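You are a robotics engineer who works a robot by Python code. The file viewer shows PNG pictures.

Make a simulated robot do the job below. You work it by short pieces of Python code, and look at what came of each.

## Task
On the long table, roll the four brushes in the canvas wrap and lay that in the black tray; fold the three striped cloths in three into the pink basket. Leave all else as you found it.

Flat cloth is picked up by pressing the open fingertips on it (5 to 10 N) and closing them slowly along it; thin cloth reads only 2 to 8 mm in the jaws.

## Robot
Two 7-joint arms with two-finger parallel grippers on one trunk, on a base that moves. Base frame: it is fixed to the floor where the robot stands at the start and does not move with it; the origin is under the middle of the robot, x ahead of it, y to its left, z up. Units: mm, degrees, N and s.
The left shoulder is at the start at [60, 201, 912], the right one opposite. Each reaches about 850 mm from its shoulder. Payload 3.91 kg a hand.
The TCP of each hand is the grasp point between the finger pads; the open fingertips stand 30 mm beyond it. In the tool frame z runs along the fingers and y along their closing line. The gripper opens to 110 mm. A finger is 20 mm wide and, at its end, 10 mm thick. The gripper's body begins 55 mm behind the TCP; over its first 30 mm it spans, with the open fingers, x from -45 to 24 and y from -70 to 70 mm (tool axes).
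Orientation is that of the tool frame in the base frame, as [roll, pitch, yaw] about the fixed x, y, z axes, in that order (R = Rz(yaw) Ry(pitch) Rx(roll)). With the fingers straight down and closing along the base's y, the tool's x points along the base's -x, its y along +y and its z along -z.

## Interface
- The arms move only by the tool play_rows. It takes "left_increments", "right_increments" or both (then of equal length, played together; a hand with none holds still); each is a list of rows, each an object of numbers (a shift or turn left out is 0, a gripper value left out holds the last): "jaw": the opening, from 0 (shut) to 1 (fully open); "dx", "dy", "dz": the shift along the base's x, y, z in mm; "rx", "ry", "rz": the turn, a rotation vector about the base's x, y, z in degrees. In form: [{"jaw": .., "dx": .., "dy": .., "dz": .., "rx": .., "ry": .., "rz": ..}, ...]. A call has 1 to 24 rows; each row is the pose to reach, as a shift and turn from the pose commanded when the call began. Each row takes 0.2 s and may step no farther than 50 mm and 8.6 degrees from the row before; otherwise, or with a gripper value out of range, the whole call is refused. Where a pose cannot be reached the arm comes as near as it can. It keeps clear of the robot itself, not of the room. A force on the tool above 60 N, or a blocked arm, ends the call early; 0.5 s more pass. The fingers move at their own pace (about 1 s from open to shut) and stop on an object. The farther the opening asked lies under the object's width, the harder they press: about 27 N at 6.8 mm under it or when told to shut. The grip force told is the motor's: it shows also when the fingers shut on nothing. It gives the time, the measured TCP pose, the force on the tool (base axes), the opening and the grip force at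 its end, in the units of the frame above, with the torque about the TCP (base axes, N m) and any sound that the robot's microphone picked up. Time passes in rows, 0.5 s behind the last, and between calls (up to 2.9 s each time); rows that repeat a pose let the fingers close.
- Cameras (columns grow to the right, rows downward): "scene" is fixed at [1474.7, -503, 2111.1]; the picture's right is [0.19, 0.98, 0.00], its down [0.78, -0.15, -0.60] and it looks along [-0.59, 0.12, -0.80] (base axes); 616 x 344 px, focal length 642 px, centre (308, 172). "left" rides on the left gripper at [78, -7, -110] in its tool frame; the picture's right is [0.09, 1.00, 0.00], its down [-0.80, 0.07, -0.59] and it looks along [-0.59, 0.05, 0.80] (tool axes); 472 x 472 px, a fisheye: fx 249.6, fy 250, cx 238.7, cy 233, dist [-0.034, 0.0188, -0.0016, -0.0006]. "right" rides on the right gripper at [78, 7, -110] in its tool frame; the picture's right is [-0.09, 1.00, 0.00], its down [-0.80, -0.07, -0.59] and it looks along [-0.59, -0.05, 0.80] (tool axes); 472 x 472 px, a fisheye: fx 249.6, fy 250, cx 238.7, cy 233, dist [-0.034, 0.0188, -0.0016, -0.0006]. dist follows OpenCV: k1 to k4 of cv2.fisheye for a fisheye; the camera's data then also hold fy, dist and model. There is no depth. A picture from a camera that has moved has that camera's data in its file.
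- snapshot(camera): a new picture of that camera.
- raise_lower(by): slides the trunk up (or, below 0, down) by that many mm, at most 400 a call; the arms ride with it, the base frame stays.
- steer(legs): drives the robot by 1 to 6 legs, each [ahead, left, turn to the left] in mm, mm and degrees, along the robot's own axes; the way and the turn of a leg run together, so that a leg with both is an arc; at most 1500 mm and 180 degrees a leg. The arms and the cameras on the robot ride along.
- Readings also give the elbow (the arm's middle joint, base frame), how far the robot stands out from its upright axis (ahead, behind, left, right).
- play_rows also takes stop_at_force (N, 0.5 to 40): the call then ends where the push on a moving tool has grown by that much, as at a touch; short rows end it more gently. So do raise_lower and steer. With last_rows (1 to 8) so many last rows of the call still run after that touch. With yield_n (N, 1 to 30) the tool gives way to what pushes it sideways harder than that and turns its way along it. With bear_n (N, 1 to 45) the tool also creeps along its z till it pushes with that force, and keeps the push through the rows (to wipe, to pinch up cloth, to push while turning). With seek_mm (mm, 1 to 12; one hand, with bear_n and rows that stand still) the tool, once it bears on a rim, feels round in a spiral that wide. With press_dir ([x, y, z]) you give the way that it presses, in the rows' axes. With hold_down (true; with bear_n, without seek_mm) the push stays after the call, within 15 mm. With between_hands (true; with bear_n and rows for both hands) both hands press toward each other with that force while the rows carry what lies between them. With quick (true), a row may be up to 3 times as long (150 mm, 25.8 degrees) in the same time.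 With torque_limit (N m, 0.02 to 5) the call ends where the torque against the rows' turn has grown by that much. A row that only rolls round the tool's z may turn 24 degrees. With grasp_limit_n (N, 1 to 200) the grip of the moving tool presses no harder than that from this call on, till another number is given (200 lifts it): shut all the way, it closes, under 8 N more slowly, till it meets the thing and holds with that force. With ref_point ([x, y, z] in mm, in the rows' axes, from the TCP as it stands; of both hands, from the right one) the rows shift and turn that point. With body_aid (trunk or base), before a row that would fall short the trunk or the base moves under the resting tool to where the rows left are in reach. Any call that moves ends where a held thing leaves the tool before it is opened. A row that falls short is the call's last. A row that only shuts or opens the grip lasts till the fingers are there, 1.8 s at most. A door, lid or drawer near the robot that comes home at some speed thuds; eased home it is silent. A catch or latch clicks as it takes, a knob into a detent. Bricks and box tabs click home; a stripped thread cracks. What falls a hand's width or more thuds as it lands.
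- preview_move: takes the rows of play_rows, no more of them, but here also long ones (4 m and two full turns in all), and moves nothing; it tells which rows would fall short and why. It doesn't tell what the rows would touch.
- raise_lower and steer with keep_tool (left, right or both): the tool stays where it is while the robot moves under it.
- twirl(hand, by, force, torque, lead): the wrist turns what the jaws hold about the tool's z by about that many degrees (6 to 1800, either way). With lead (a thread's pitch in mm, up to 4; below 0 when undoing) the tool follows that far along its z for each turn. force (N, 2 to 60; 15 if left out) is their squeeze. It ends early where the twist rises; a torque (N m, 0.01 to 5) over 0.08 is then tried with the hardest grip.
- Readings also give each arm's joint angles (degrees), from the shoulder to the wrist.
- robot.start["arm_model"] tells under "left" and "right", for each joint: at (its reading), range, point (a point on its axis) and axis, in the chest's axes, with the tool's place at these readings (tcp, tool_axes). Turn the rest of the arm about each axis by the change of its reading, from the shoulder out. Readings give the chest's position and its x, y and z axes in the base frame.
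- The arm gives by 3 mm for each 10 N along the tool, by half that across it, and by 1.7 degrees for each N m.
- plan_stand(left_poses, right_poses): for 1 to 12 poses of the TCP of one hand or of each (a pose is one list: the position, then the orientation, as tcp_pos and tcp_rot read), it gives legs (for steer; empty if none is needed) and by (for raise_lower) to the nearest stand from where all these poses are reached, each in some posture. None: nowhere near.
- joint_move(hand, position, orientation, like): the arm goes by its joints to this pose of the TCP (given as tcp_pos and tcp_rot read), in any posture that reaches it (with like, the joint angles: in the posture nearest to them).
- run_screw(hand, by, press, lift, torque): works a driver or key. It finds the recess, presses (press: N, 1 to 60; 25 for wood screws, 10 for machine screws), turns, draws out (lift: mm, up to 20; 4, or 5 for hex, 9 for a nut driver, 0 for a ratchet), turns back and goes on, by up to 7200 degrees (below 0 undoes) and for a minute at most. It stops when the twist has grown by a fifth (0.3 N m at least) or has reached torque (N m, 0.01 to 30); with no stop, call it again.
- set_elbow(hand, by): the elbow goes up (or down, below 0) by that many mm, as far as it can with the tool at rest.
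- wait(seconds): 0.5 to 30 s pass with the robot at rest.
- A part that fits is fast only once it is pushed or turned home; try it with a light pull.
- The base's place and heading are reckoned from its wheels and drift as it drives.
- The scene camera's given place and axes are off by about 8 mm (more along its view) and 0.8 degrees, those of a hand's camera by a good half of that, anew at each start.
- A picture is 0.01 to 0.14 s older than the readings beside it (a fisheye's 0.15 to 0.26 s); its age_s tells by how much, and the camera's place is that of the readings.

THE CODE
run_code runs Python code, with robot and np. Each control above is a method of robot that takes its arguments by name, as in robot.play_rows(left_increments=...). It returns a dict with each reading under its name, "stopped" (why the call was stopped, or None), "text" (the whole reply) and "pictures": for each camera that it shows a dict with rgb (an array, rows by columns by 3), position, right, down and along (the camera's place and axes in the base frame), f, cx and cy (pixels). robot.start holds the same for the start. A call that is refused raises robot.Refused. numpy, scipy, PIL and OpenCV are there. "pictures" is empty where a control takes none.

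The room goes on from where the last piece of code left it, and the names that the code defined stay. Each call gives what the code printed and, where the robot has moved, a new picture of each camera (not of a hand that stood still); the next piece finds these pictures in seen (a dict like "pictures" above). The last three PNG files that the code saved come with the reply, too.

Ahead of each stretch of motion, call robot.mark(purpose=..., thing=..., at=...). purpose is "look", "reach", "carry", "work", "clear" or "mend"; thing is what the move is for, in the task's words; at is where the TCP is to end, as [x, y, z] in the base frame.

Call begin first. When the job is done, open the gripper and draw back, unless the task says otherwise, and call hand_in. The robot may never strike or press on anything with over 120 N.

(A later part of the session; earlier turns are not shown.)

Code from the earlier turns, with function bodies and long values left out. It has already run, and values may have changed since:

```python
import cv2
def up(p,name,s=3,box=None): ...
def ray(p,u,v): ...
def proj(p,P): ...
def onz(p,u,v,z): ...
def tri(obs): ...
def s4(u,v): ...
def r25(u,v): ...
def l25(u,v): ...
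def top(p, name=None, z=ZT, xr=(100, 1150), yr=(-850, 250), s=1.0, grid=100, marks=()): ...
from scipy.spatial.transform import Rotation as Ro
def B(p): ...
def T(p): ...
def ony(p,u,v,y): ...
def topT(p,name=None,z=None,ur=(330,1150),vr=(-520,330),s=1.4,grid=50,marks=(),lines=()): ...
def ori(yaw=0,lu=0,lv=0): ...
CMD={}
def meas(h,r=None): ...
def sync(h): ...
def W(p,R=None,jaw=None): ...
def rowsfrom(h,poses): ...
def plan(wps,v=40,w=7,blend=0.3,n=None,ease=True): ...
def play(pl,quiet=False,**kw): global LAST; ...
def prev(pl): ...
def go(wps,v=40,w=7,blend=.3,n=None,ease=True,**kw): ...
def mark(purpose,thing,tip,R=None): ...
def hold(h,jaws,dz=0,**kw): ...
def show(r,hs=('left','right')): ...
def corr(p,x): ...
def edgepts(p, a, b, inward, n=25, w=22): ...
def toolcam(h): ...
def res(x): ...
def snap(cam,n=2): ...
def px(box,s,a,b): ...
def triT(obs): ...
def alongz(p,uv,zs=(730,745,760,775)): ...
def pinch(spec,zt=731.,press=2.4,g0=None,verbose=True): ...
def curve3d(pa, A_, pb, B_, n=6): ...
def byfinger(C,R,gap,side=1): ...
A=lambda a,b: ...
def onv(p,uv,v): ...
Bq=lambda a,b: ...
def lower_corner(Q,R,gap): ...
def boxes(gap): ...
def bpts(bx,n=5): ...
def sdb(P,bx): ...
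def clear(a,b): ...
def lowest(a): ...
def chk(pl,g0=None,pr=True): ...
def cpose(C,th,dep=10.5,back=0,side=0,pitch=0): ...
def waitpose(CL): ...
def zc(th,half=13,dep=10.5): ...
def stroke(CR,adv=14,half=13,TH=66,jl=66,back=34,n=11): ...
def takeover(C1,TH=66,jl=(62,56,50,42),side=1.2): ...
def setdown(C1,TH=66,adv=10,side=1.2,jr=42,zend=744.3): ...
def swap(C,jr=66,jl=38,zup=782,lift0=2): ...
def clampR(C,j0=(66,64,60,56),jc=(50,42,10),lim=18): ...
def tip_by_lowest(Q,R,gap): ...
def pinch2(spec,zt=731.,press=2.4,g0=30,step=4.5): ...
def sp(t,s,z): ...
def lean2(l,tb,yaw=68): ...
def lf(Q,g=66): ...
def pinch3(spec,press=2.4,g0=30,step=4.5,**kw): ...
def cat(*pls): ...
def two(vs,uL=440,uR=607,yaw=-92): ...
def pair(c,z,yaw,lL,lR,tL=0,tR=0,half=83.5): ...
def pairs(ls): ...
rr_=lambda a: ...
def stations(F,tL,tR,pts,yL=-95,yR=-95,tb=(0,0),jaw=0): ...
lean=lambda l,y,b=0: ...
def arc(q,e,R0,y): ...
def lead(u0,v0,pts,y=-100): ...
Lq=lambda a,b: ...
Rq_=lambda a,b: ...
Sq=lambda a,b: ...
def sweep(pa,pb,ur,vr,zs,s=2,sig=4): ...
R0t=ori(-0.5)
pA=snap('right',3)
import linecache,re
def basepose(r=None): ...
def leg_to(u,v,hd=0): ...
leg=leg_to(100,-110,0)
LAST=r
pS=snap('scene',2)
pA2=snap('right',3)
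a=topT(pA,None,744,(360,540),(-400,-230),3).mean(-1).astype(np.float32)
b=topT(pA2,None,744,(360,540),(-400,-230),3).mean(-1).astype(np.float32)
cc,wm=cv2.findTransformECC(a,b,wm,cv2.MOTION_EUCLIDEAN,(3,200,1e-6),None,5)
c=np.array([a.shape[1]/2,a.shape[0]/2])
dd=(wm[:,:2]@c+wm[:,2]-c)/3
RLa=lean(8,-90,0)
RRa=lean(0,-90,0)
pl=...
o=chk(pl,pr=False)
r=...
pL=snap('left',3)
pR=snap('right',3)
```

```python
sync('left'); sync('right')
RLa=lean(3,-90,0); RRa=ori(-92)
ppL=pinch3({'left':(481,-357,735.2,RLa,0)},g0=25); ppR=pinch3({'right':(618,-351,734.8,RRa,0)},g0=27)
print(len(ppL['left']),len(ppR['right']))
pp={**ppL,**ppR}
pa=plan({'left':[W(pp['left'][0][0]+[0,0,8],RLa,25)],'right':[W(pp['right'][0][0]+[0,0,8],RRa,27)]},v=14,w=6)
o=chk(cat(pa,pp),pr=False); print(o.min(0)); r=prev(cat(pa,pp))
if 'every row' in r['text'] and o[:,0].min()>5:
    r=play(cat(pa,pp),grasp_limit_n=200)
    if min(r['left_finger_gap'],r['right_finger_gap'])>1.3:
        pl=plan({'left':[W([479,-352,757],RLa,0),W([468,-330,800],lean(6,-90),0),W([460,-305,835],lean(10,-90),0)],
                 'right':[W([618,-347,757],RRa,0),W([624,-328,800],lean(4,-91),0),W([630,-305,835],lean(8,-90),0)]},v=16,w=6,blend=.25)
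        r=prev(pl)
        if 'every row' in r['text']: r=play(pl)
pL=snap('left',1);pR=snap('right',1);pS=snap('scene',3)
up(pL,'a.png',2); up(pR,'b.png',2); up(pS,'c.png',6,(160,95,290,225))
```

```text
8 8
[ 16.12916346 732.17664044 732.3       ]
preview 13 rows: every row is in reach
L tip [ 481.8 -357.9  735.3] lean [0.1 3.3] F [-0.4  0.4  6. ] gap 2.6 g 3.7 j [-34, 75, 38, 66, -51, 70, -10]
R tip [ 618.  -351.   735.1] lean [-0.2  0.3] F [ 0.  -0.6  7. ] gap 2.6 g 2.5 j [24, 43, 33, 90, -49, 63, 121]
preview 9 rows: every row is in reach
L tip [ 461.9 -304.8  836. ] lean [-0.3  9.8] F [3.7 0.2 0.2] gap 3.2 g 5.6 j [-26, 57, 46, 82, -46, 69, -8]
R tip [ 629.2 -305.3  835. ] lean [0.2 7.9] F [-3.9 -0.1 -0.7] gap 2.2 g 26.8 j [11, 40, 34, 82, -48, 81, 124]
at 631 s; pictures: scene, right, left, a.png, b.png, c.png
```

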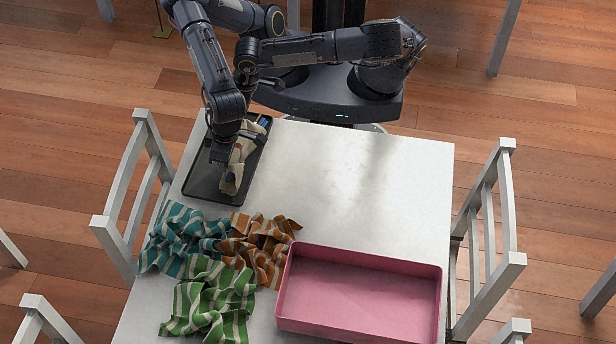

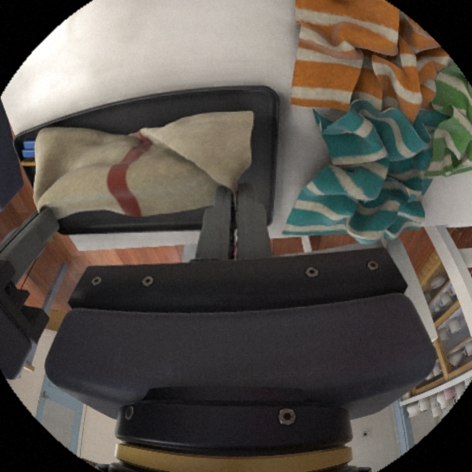

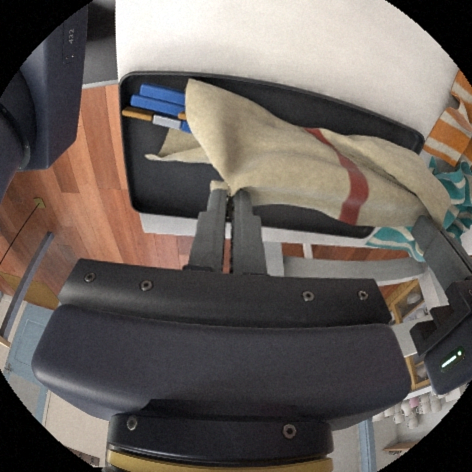

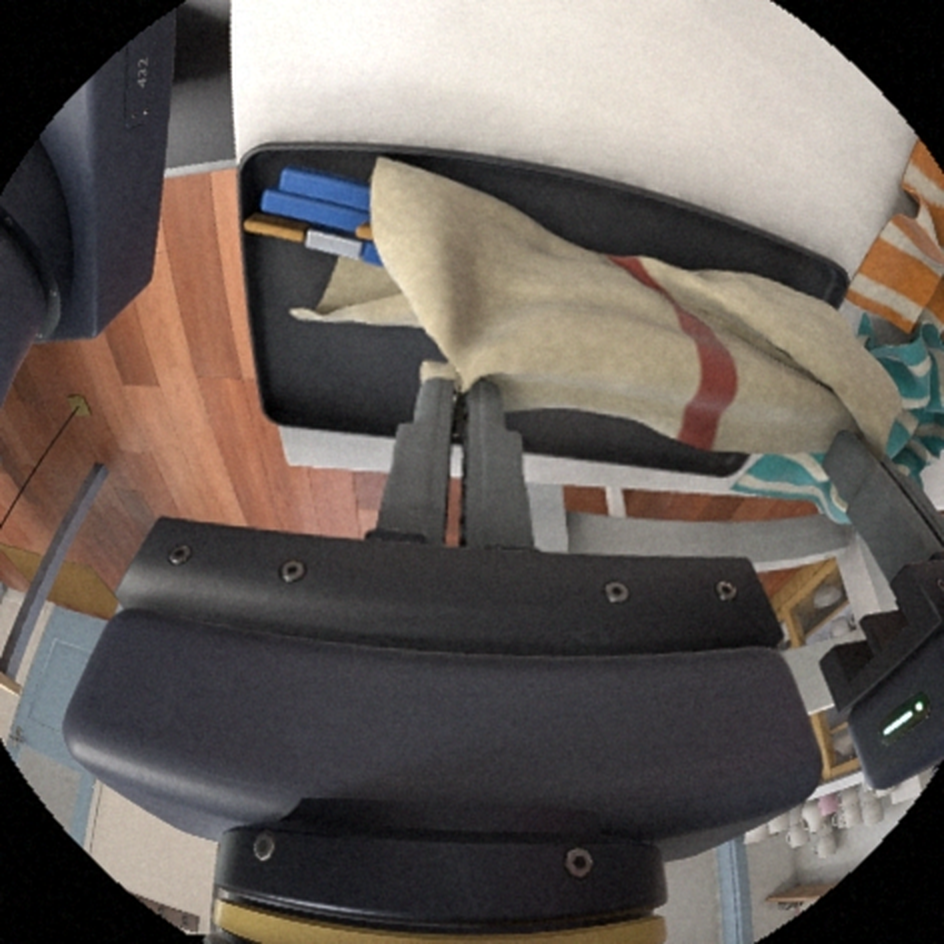

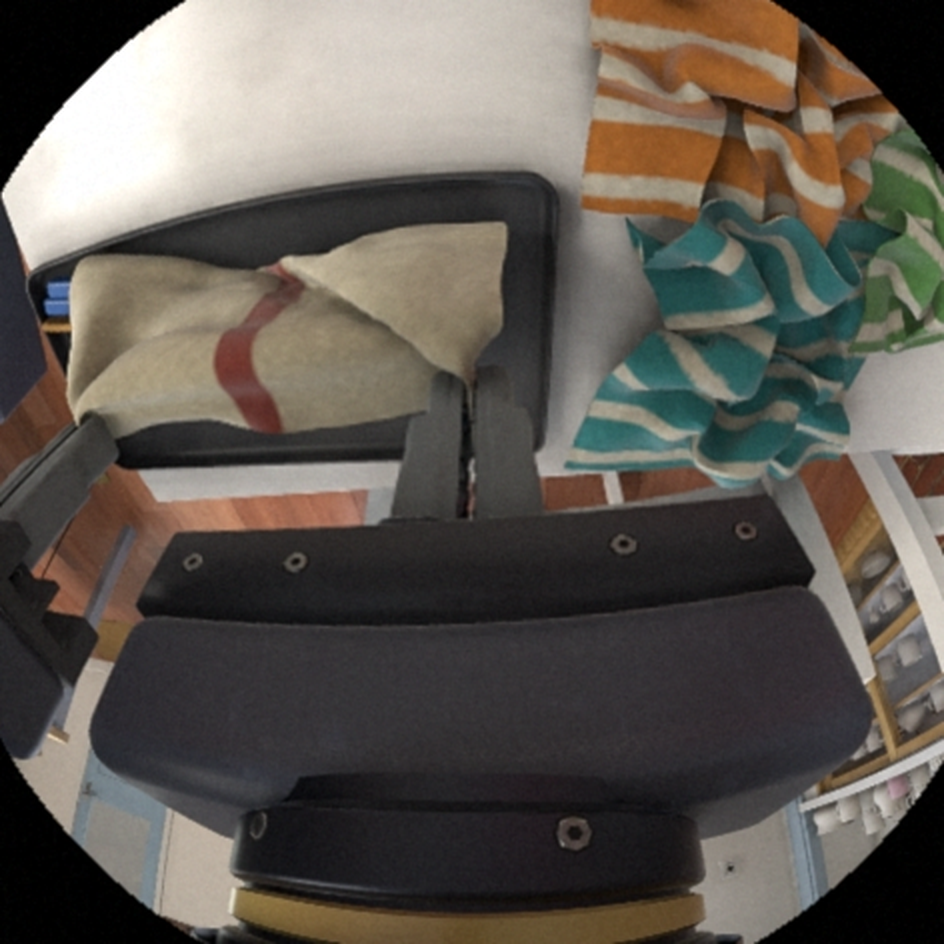

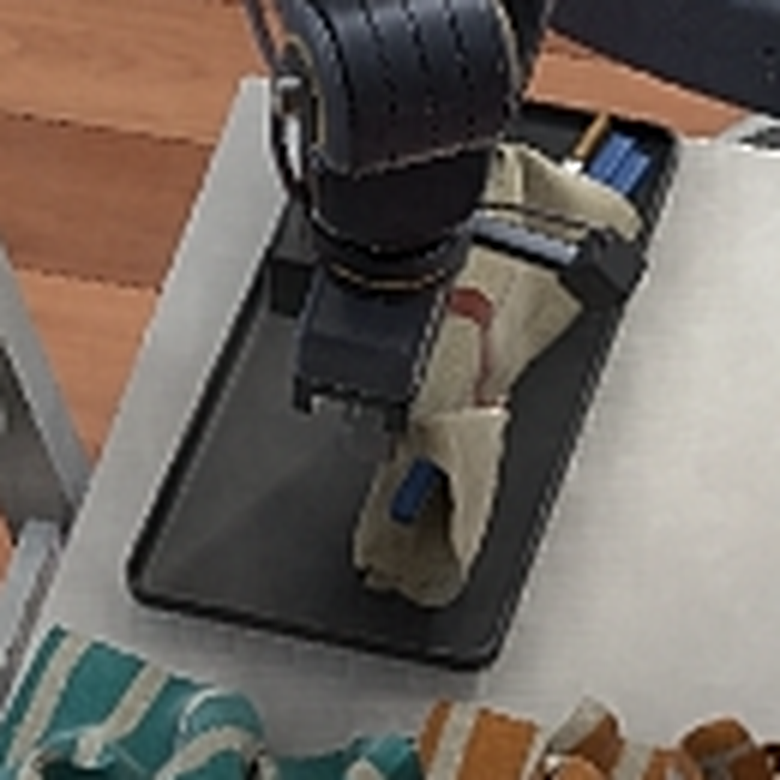

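```python
pl=plan({'left':[W([456,-306,850],lean(10,-90),0),W([446,-312,940],lean(14,-90,4),0)],
         'right':[W([619,-306,850],lean(8,-90,1),0),W([607,-312,940],lean(4,-90,8),0)]},v=14,w=6,blend=.25)
o=chk(pl,pr=False); print(o.min(0)); r=prev(pl)
if 'every row' in r['text'] and o[:,0].min()>4: r=play(pl)
pL=snap('left',1);pR=snap('right',1);pS=snap('scene',2)
up(pL,'a.png',2); up(pR,'b.png',2); up(pS,'c.png',5,(150,65,300,225))
```

```text
[ 31.33869891 838.90885987 839.18072913]
preview 10 rows: every row is in reach
L tip [ 446.9 -312.2  940.3] lean [-3.7 14. ] F [-0.2  0.6  0.2] gap 2.6 g 3.3 j [-29, 49, 50, 77, -43, 77, -9]
R tip [ 607.3 -312.5  939.8] lean [-8.3  4.2] F [-0.8 -0.5 -0.3] gap 2.2 g 27.5 j [14, 25, 40, 83, -42, 82, 120]
at 634 s; pictures: scene, right, left, a.png, b.png, c.png
```

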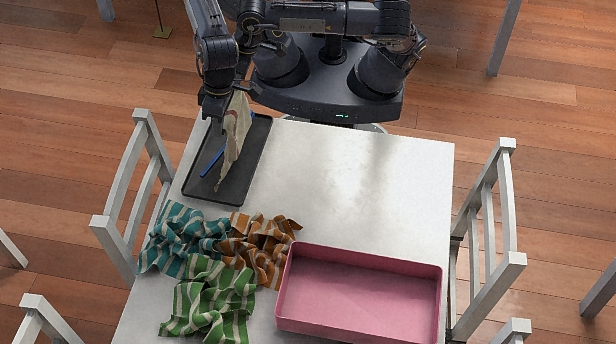

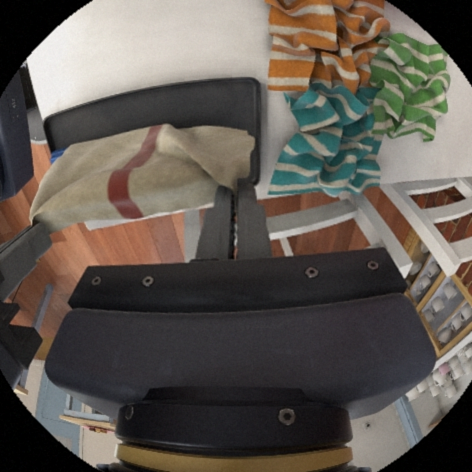

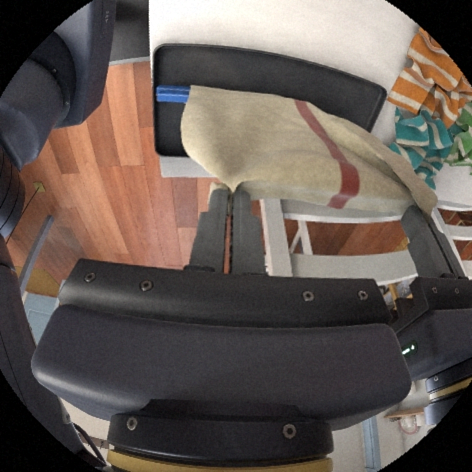

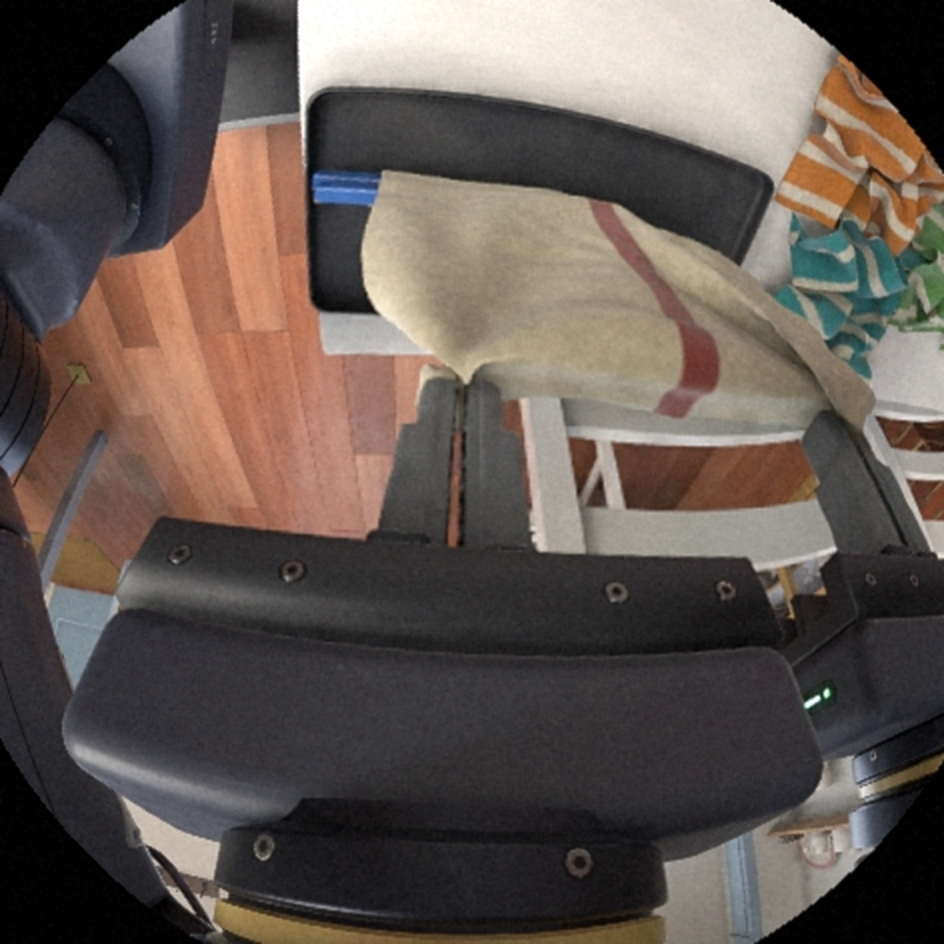

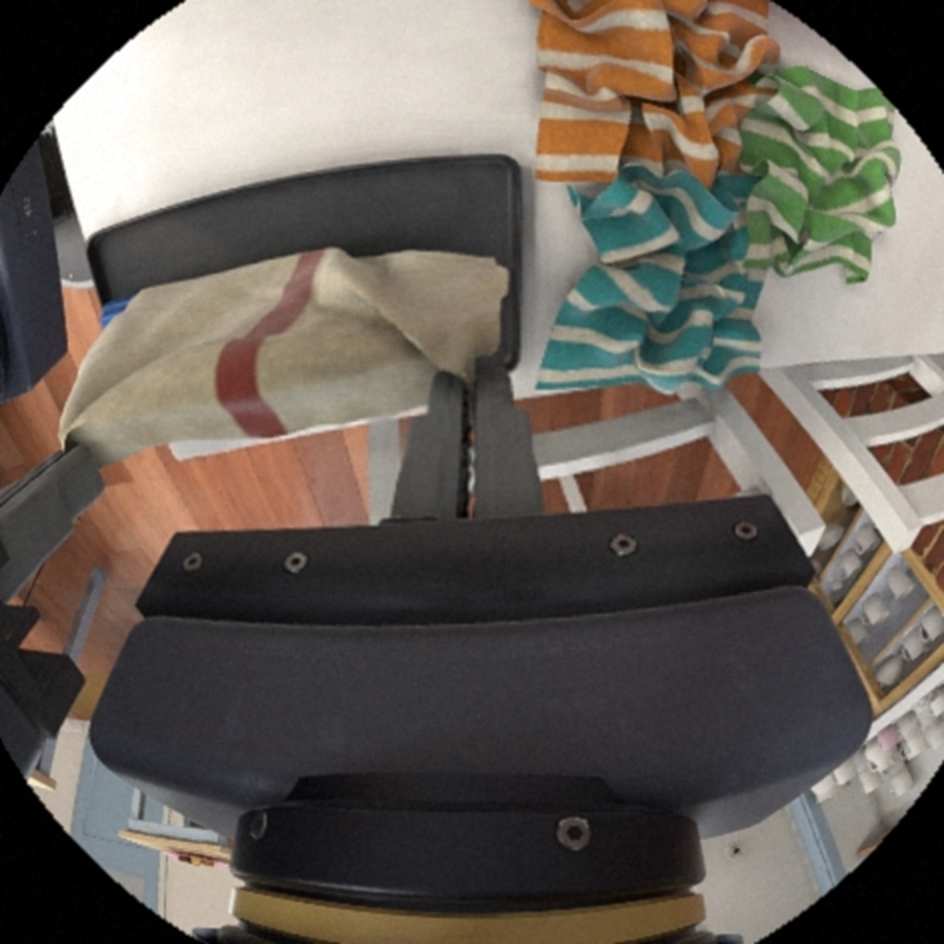

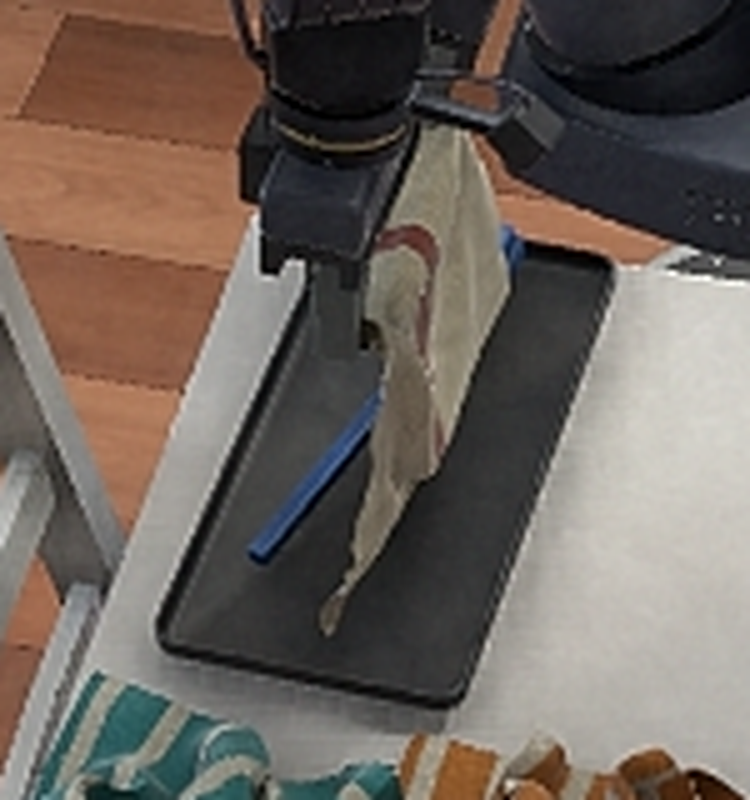

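```python
pl=plan({'left':[W([444,-305,985],lean(16,-90,5),0),W([444,-270,1020],lean(16,-90,6),0)],
         'right':[W([605,-305,985],lean(0,-90,10),0),W([605,-270,1020],lean(-4,-90,12),0)]},v=18,w=6,blend=.25)
o=chk(pl,pr=False); print(o.min(0)); r=prev(pl)
if 'every row' in r['text'] and o[:,0].min()>4: r=play(pl)
pL=snap('left',1);pR=snap('right',1);pS=snap('scene',3)
up(pL,'a.png',2); up(pR,'b.png',2); up(pS,'c.png',4.5,(150,25,320,225))
```

```text
[ 26.18016345 945.90825437 947.04607793]
preview 7 rows: every row is in reach
L tip [ 444.9 -270.4 1020.7] lean [-6.2 16.2] F [-0.4  0.6  0.9] gap 2.6 g 3.1 j [-26, 40, 54, 75, -38, 83, -13]
R tip [ 605.  -270.4 1019.8] lean [-12.2  -3.9] F [-0.  -0.8 -0.6] gap 2.2 g 27.0 j [10, 22, 43, 75, -35, 87, 119]
at 638 s; pictures: scene, right, left, a.png, b.png, c.png
```

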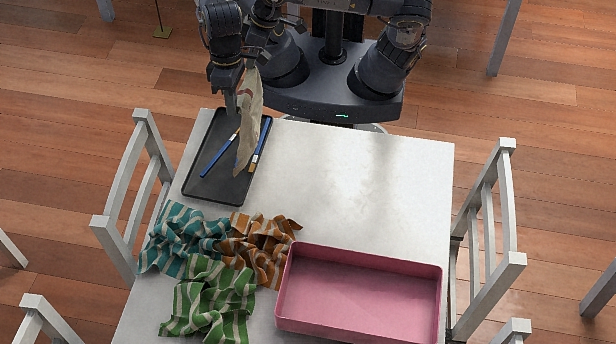

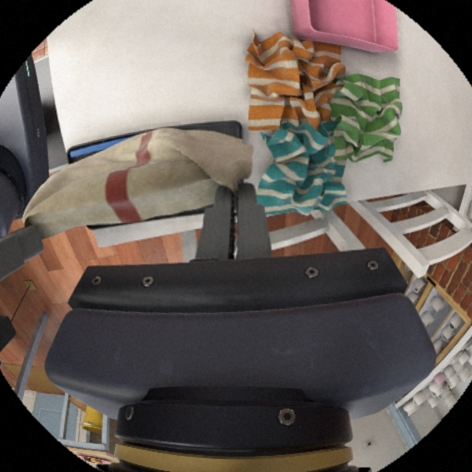

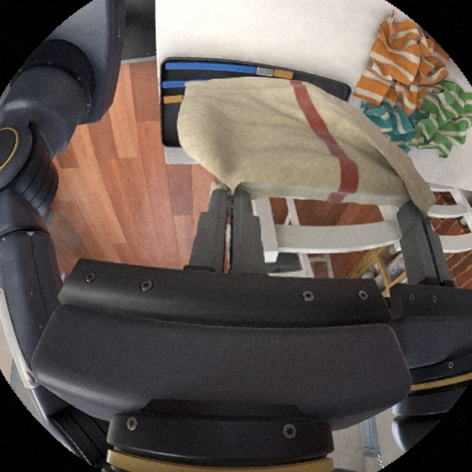

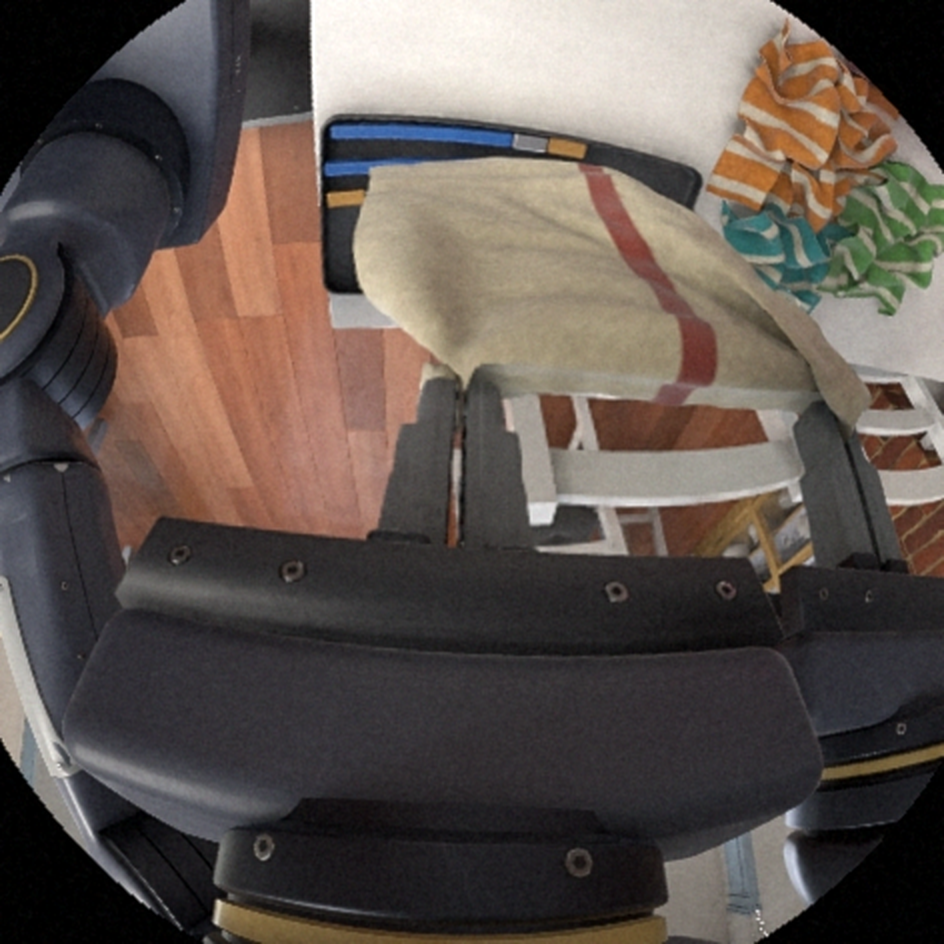

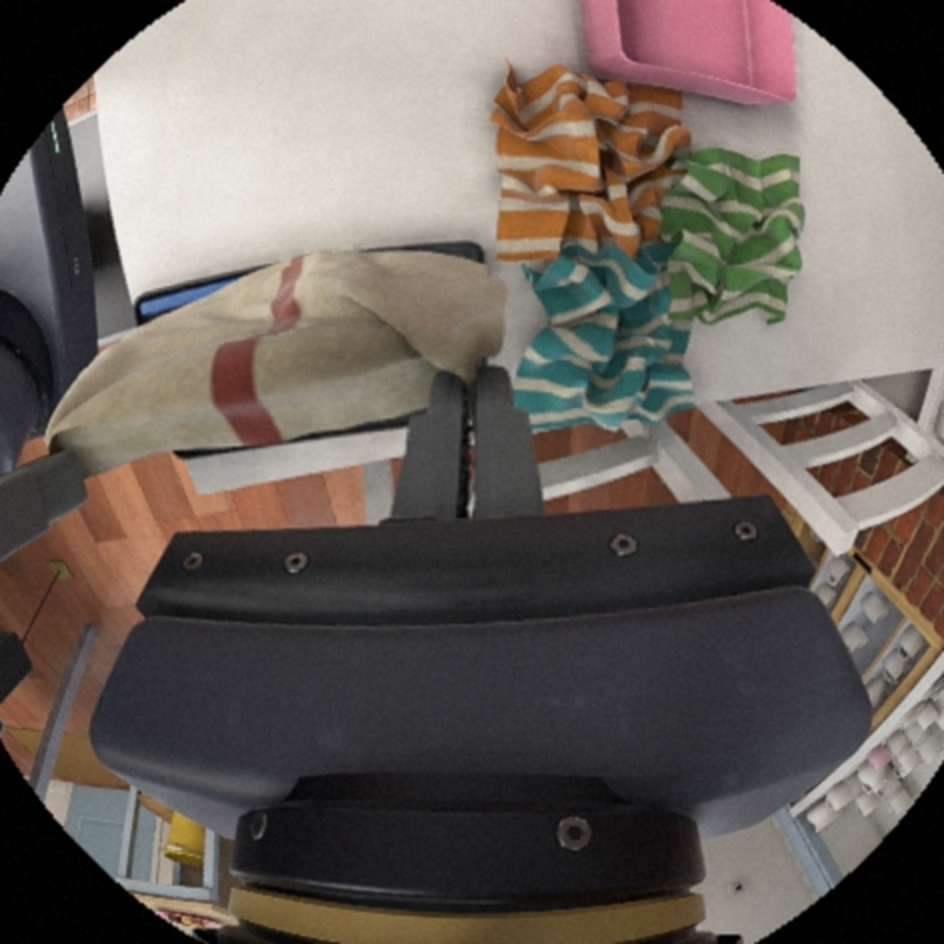

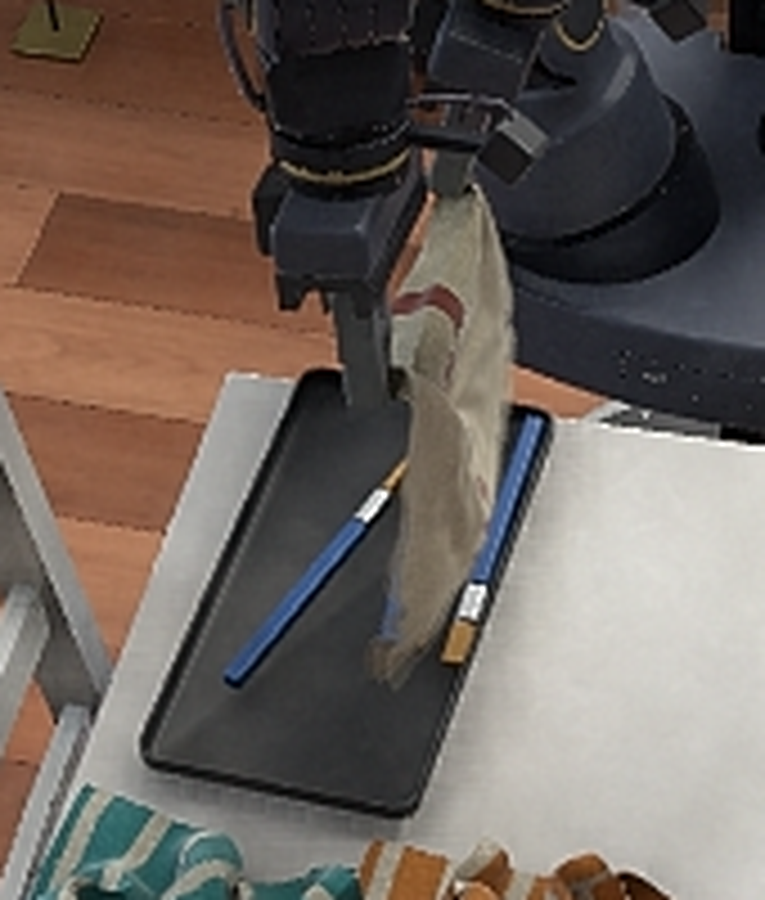

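```python
uL,uR=415,577
def two(pts,uL,uR,bL=0,bR=0):
    w={'left':[],'right':[]}
    for (v,z,lL,lR,b) in pts:
        w['left'].append(W([uL,v,z],lean(lL,-90,bL*b),0)); w['right'].append(W([uR,v,z],lean(lR,-90,bR*b),0))
    return w
pts=[(-150,1022,4,-14,1),(20,1018,-12,-24,1),(85,1005,-18,-28,1),(80,975,-20,-28,.9),(40,930,-20,-26,.7),(-60,835,-18,-20,.4),(-140,768,-12,-12,.1),(-178,740,-4,-4,0)]
w=two(pts,uL,uR,4,10)
w['left'][0][0][0]=430; w['right'][0][0][0]=591
pl=plan(w,v=30,w=6,blend=.35); print(len(pl['left']))
o=chk(pl,pr=False); print(o.min(0)); r=prev(pl)
```

```text
27
[ 26.21904906 739.30243526 739.30243526]
preview 27 rows: every row is in reach
at 639 s; pictures: scene
```

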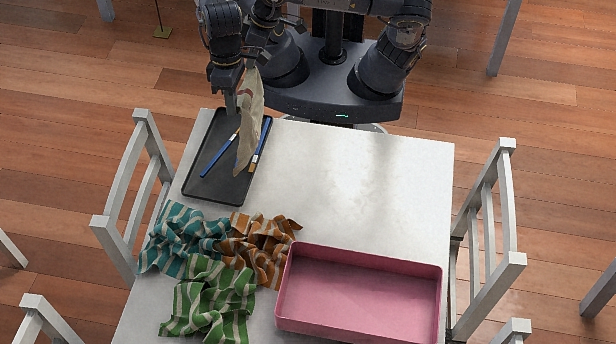

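```python
mark('mend','canvas wrap',(uR,-178,740),ori(-90))
w1={h:w[h][:3] for h in w}; w2={h:w[h][3:] for h in w}
r=play(plan(w1,v=34,w=6,blend=.35),quiet=True)
pS1=snap('scene',1)
if not r['stopped']:
    r=play(plan(w2,v=24,w=6,blend=.35))
pL=snap('left',2);pR=snap('right',2);pS=snap('scene',4)
up(pS1,'a.png',2); topT(pS,'b.png',z=733,ur=(340,700),vr=(-440,130),s=1.8,grid=50); topT(pR,'c.png',z=733,ur=(360,700),vr=(-220,100),s=2.8,grid=20)
```

```text
L tip [ 416.  -178.5  740.7] lean [-0.1 -3.9] F [ 0.8 -0.1 -0.3] gap 2.6 g 2.7 j [-17, 56, 44, 107, -56, 67, 3]
R tip [ 577.  -177.8  740.1] lean [-0.1 -3.8] F [-0.6 -0.2 -0.3] gap 2.2 g 27.1 j [5, 46, 32, 96, -47, 58, 140]
at 648 s; pictures: scene, right, left, a.png, b.png, c.png
```

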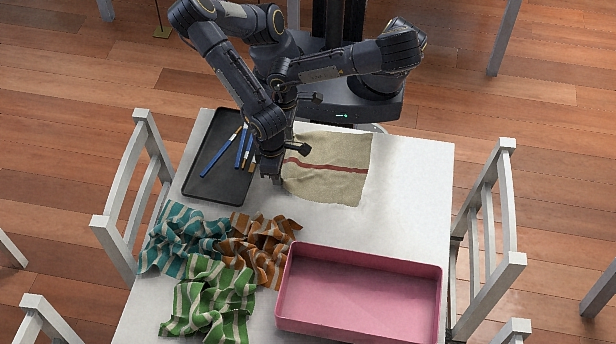

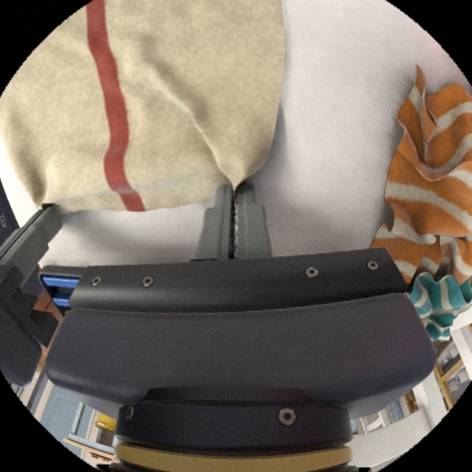

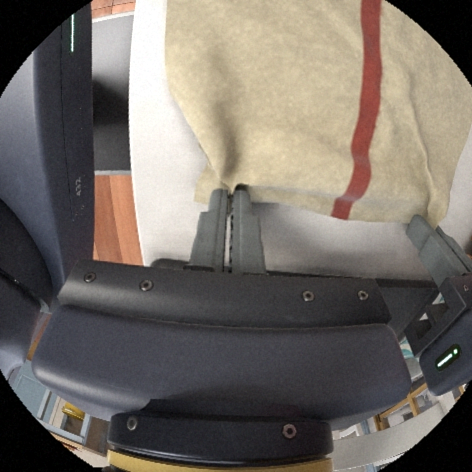

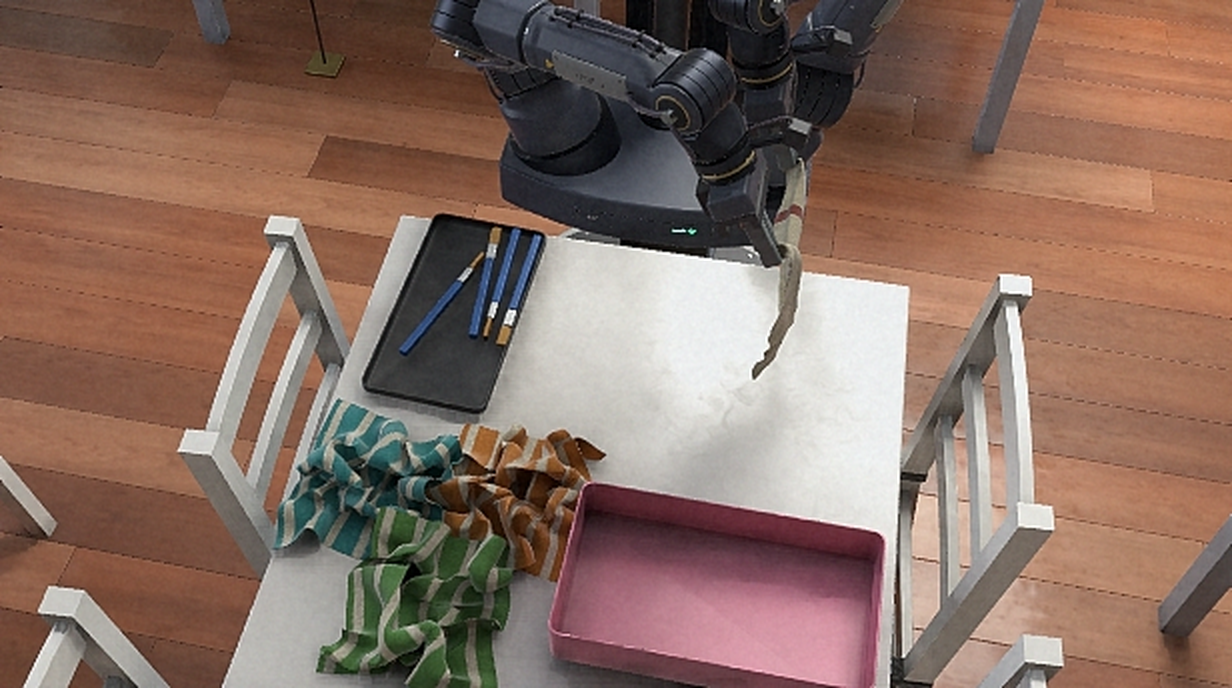

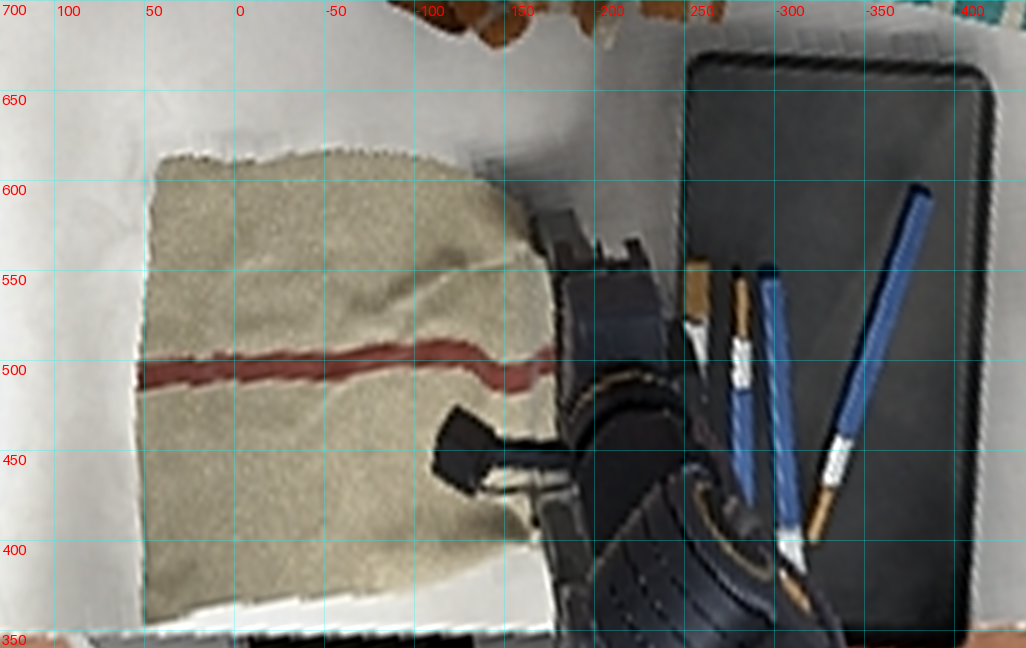

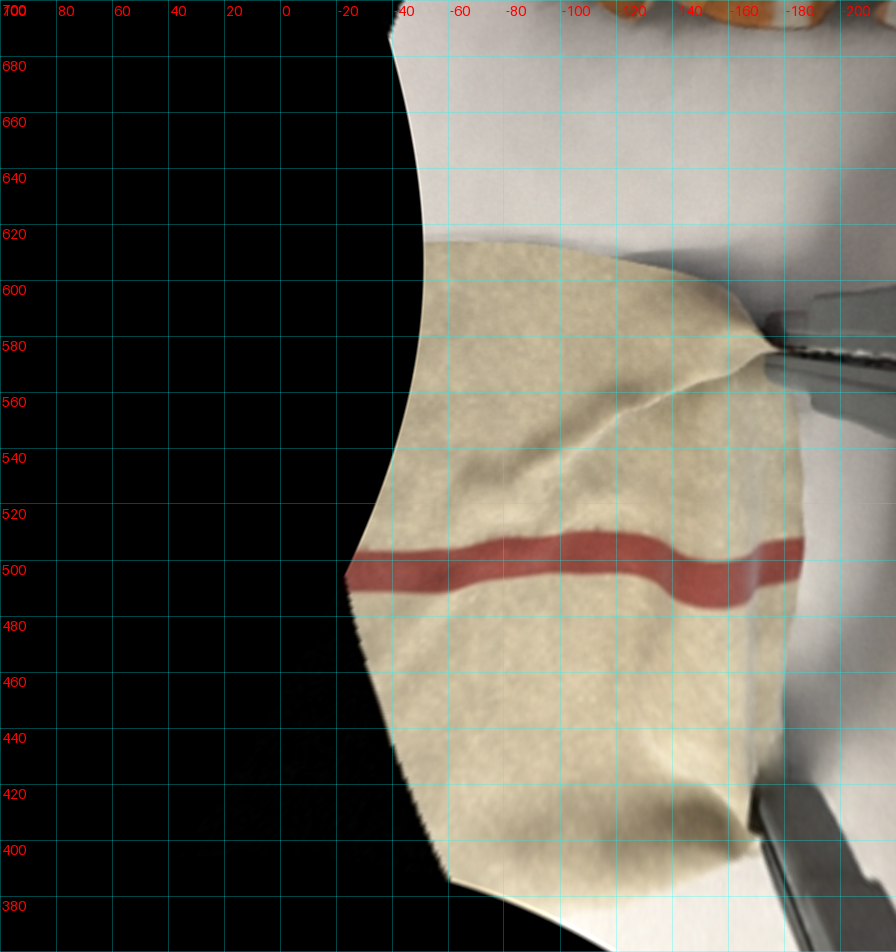

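```python
sync('left'); sync('right')
pL0,RL0=CMD['left']; pR0,RR0=CMD['right']
RU=ori(-90)
mark('clear','canvas wrap',(610,-185,760),RU)
a={'left':[(np.array([415,-182,734.5]),RU,0),(np.array([407,-183,733.3]),RU,20),(np.array([398,-184,733.3]),RU,28),(np.array([392,-184,736]),RU,28)],
   'right':[(np.array([577,-182,734.5]),RU,0),(np.array([587,-183,733.3]),RU,22),(np.array([600,-184,733.3]),RU,30),(np.array([610,-184,736]),RU,30)]}
r=play(a,quiet=True)
Rb4=ori(-17); 
mark('mend','brushes',(497,-352,736),Rb4)
pl=plan({'left':[W([390,-184,765],RU,28),W([395,-130,810],ori(-90,0,6),28),W([400,-60,835],ori(-90,0,10),28),W([400,-50,840],ori(-90,0,10),28)],
         'right':[W([611,-186,765],RU,30),W([590,-270,800],ori(-62),34),W([520,-335,805],ori(-28),40),W([500,-345,795],Rb4,40)]},v=34,w=8.3,blend=.3)
o=chk(pl,pr=False); print(o.min(0)); r=prev(pl)
if 'every row' in r['text'] and o[:,0].min()>8: r=play(pl)
pR=snap('right',3);pS=snap('scene',4)
topT(pR,'a.png',z=742,ur=(335,620),vr=(-420,-220),s=3.4,grid=20); topT(pS,'b.png',z=733,ur=(340,700),vr=(-440,130),s=1.8,grid=50)
```

```text
[ 77.70423175 752.54597008 752.48413931]
preview 12 rows: every row is in reach
L tip [399.7 -49.3 840. ] lean [ 0. 10.] F [-0.9  0.3  0. ] gap 28.5 g 0.1 j [28, 25, 72, 125, -36, 61, -24]
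R tip [ 500.  -345.7  794.6] lean [ 0.1 -0.4] F [-0.  -0.4 -0.2] gap 39.0 g 0.1 j [42, 25, 52, 113, -44, 63, 51]
at 652 s; pictures: scene, right, left, a.png, b.png
```

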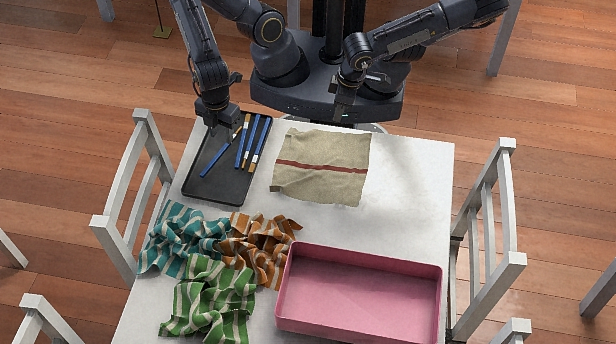

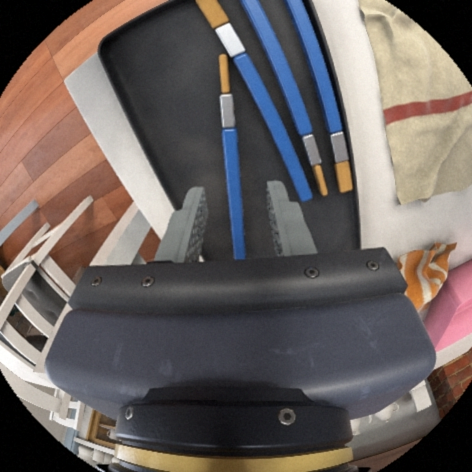

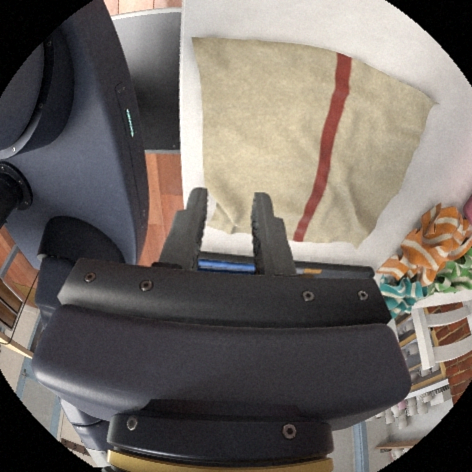

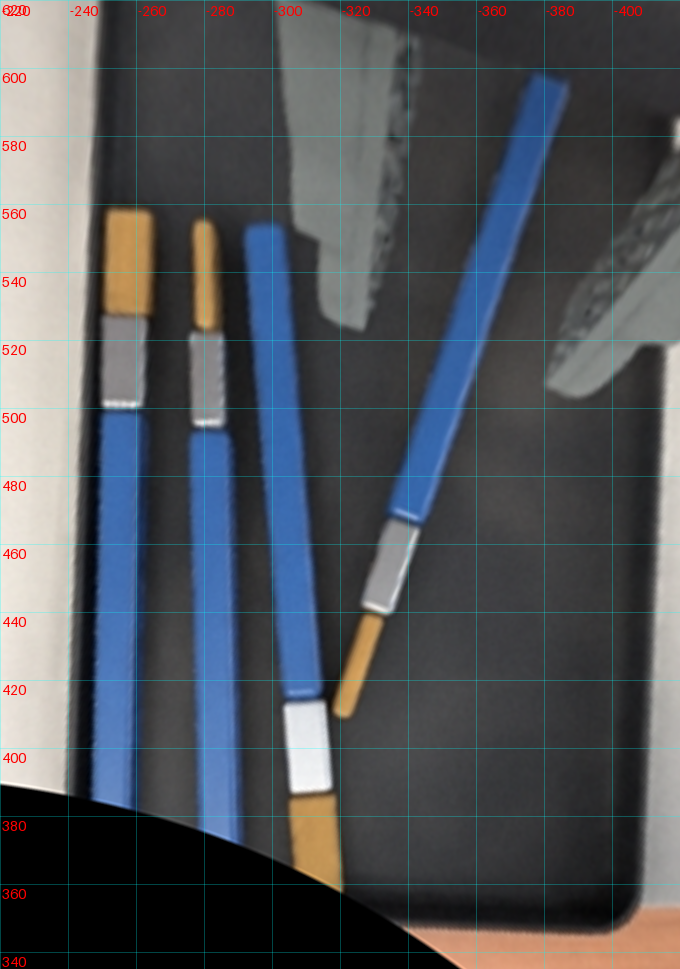

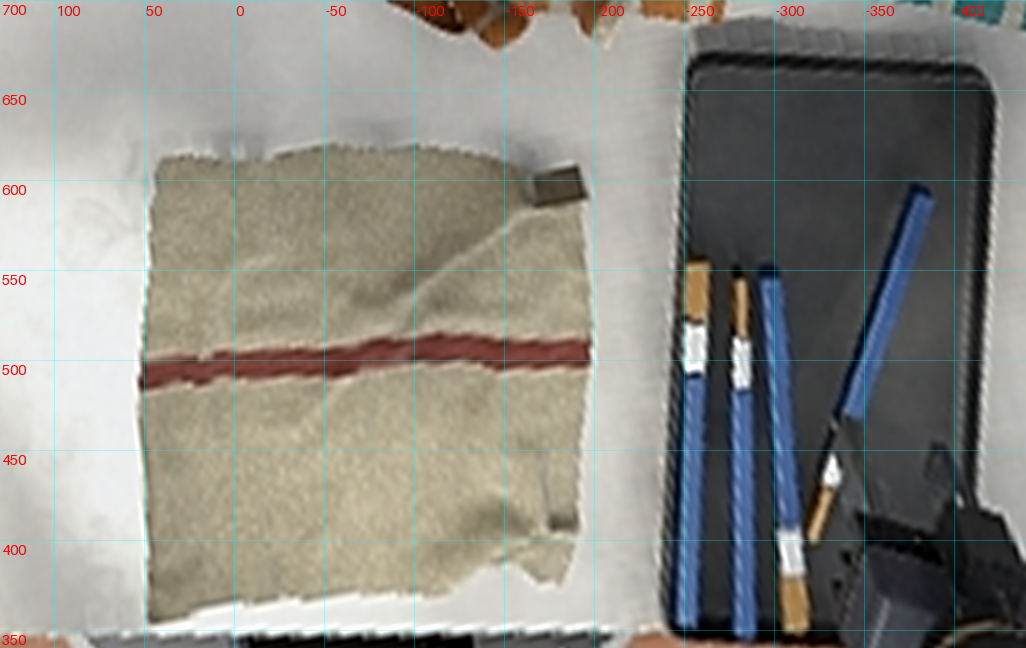

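```python
sync('right')
Rb4=ori(-18); c4=np.array([503.5,-351.5,735.6])
mark('mend','brushes',c4,Rb4)
pl=plan({'right':[W(c4+[0,0,22],Rb4,28),W(c4,Rb4,26)]},v=18)
pl=cat(pl,{'right':[(c4,Rb4,4)]})
r=play(pl,grasp_limit_n=20)
if 9<r['right_finger_gap']<15:
    c5=np.array([457,-335,735.8]); R5=ori(1)
    mark('carry','brushes',c5,R5)
    pl=plan({'right':[W(c4+[-2,-3,4],ori(-15),None),W([478,-346,740],ori(-4)),W(c5+[2,-1,3],R5),W(c5,R5)]},v=14,w=5)
    pl=cat(pl,{'right':[(c5,R5,19)]})
    r=play(pl,quiet=True)
    pl=plan({'right':[W(c5+[0,0,20],R5,20),W([457,-306,764],ori(-1),88)]},v=14,w=5)
    r=play(pl)
pR=snap('right',3)
topT(pR,'a.png',z=744.5,ur=(335,560),vr=(-380,-220),s=4.4,grid=10)
```

```text
L tip [399.7 -49.5 839.8] lean [ 0. 10.] F [-0.8  0.3 -0.1] gap 28.5 g 0.0 j [28, 25, 73, 124, -36, 61, -24]
R tip [ 503.4 -350.9  735.9] lean [-0.1  0.3] F [ 0.5 -1.1  1.9] gap 11.2 g 16.4 j [40, 32, 46, 116, -54, 57, 58]
L tip [399.7 -49.4 839.9] lean [ 0. 10.] F [-0.7  0.5  0.1] gap 28.5 g 0.0 j [28, 25, 73, 124, -36, 61, -24]
R tip [ 457.2 -305.9  764. ] lean [0.  0.4] F [-0.  -0.4 -0.4] gap 87.7 g 0.0 j [38, 26, 53, 124, -50, 58, 49]
at 658 s; pictures: scene, right, a.png
```

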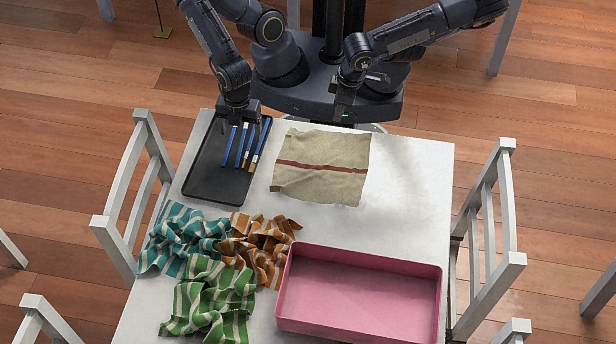

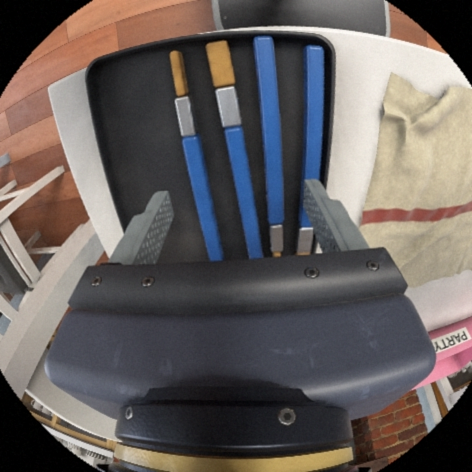

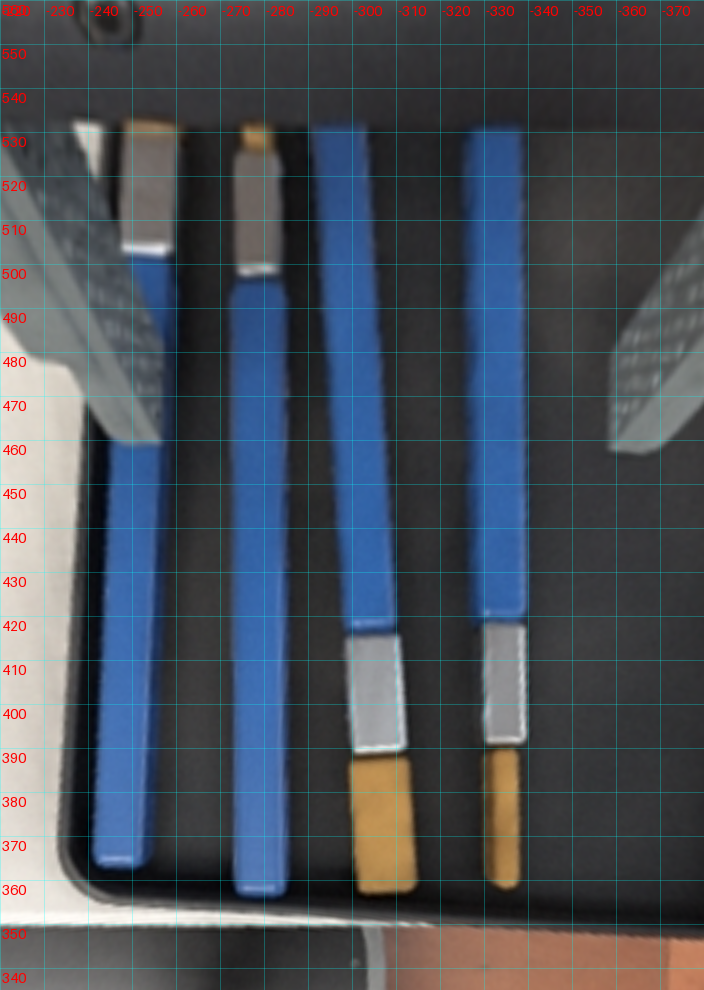

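```python
Rg=ori(-1)
mark('mend','brushes',(459,-308,735.6),Rg)
r=go({'right':[W([459,-302.5,751],Rg,88)]},v=10,quiet=True)
r=go({'right':[W([459,-302.5,742],Rg,88)]},v=1.5,ease=False,stop_at_force=1.5)
z=CMD['right'][0][2]; print(z)
if r['stopped'] and 743<z<748.5:
    zz=z-0.35
    pl={'right':[(np.array([459,v_,zz]),Rg,None) for v_ in (-304,-309,-314,-317)]}
    r=play(pl)
    pl={'right':[(np.array([459,-316,z+4]),Rg,92),(np.array([459,-309,z+5]),Rg,100),(np.array([459,-308.5,z+4]),Rg,100)]}
    r=play(pl)
pR=snap('right',2)
topT(pR,'a.png',z=744.5,ur=(335,540),vr=(-380,-220),s=4.4,grid=10)
```

```text
L tip [399.7 -49.4 839.8] lean [ 0. 10.] F [-0.8  0.6  0.1] gap 28.5 g 0.1 j [28, 25, 73, 124, -36, 61, -24]
R tip [ 459.  -302.8  746.5] lean [0.  0.4] F [ 0.1  0.  -0.3] gap 87.7 g 0.1 j [37, 29, 52, 124, -54, 56, 53]
  | stopped in row 5 (right hand): the force on the tool changed by as much as was asked; the commanded pose now lies on the row's line, as far along as the tool got
746.5007310788382
L tip [399.7 -49.4 839.9] lean [ 0. 10.] F [-0.7  0.4  0. ] gap 28.5 g 0.1 j [28, 25, 73, 124, -36, 61, -24]
R tip [ 458.9 -317.3  745.4] lean [ 0.2 -0.2] F [ 0.1 -0.3 -0.2] gap 87.7 g 0.1 j [40, 28, 52, 124, -53, 56, 49]
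L tip [399.7 -49.4 839.8] lean [ 0. 10.] F [-0.7  0.5  0. ] gap 28.5 g 0.0 j [28, 25, 73, 124, -36, 61, -24]
R tip [ 458.8 -308.7  750.5] lean [-0.  -0.2] F [ 0.1  0.  -0.4] gap 99.8 g 0.0 j [39, 28, 52, 124, -53, 56, 50]
at 664 s; pictures: scene, right, a.png
```

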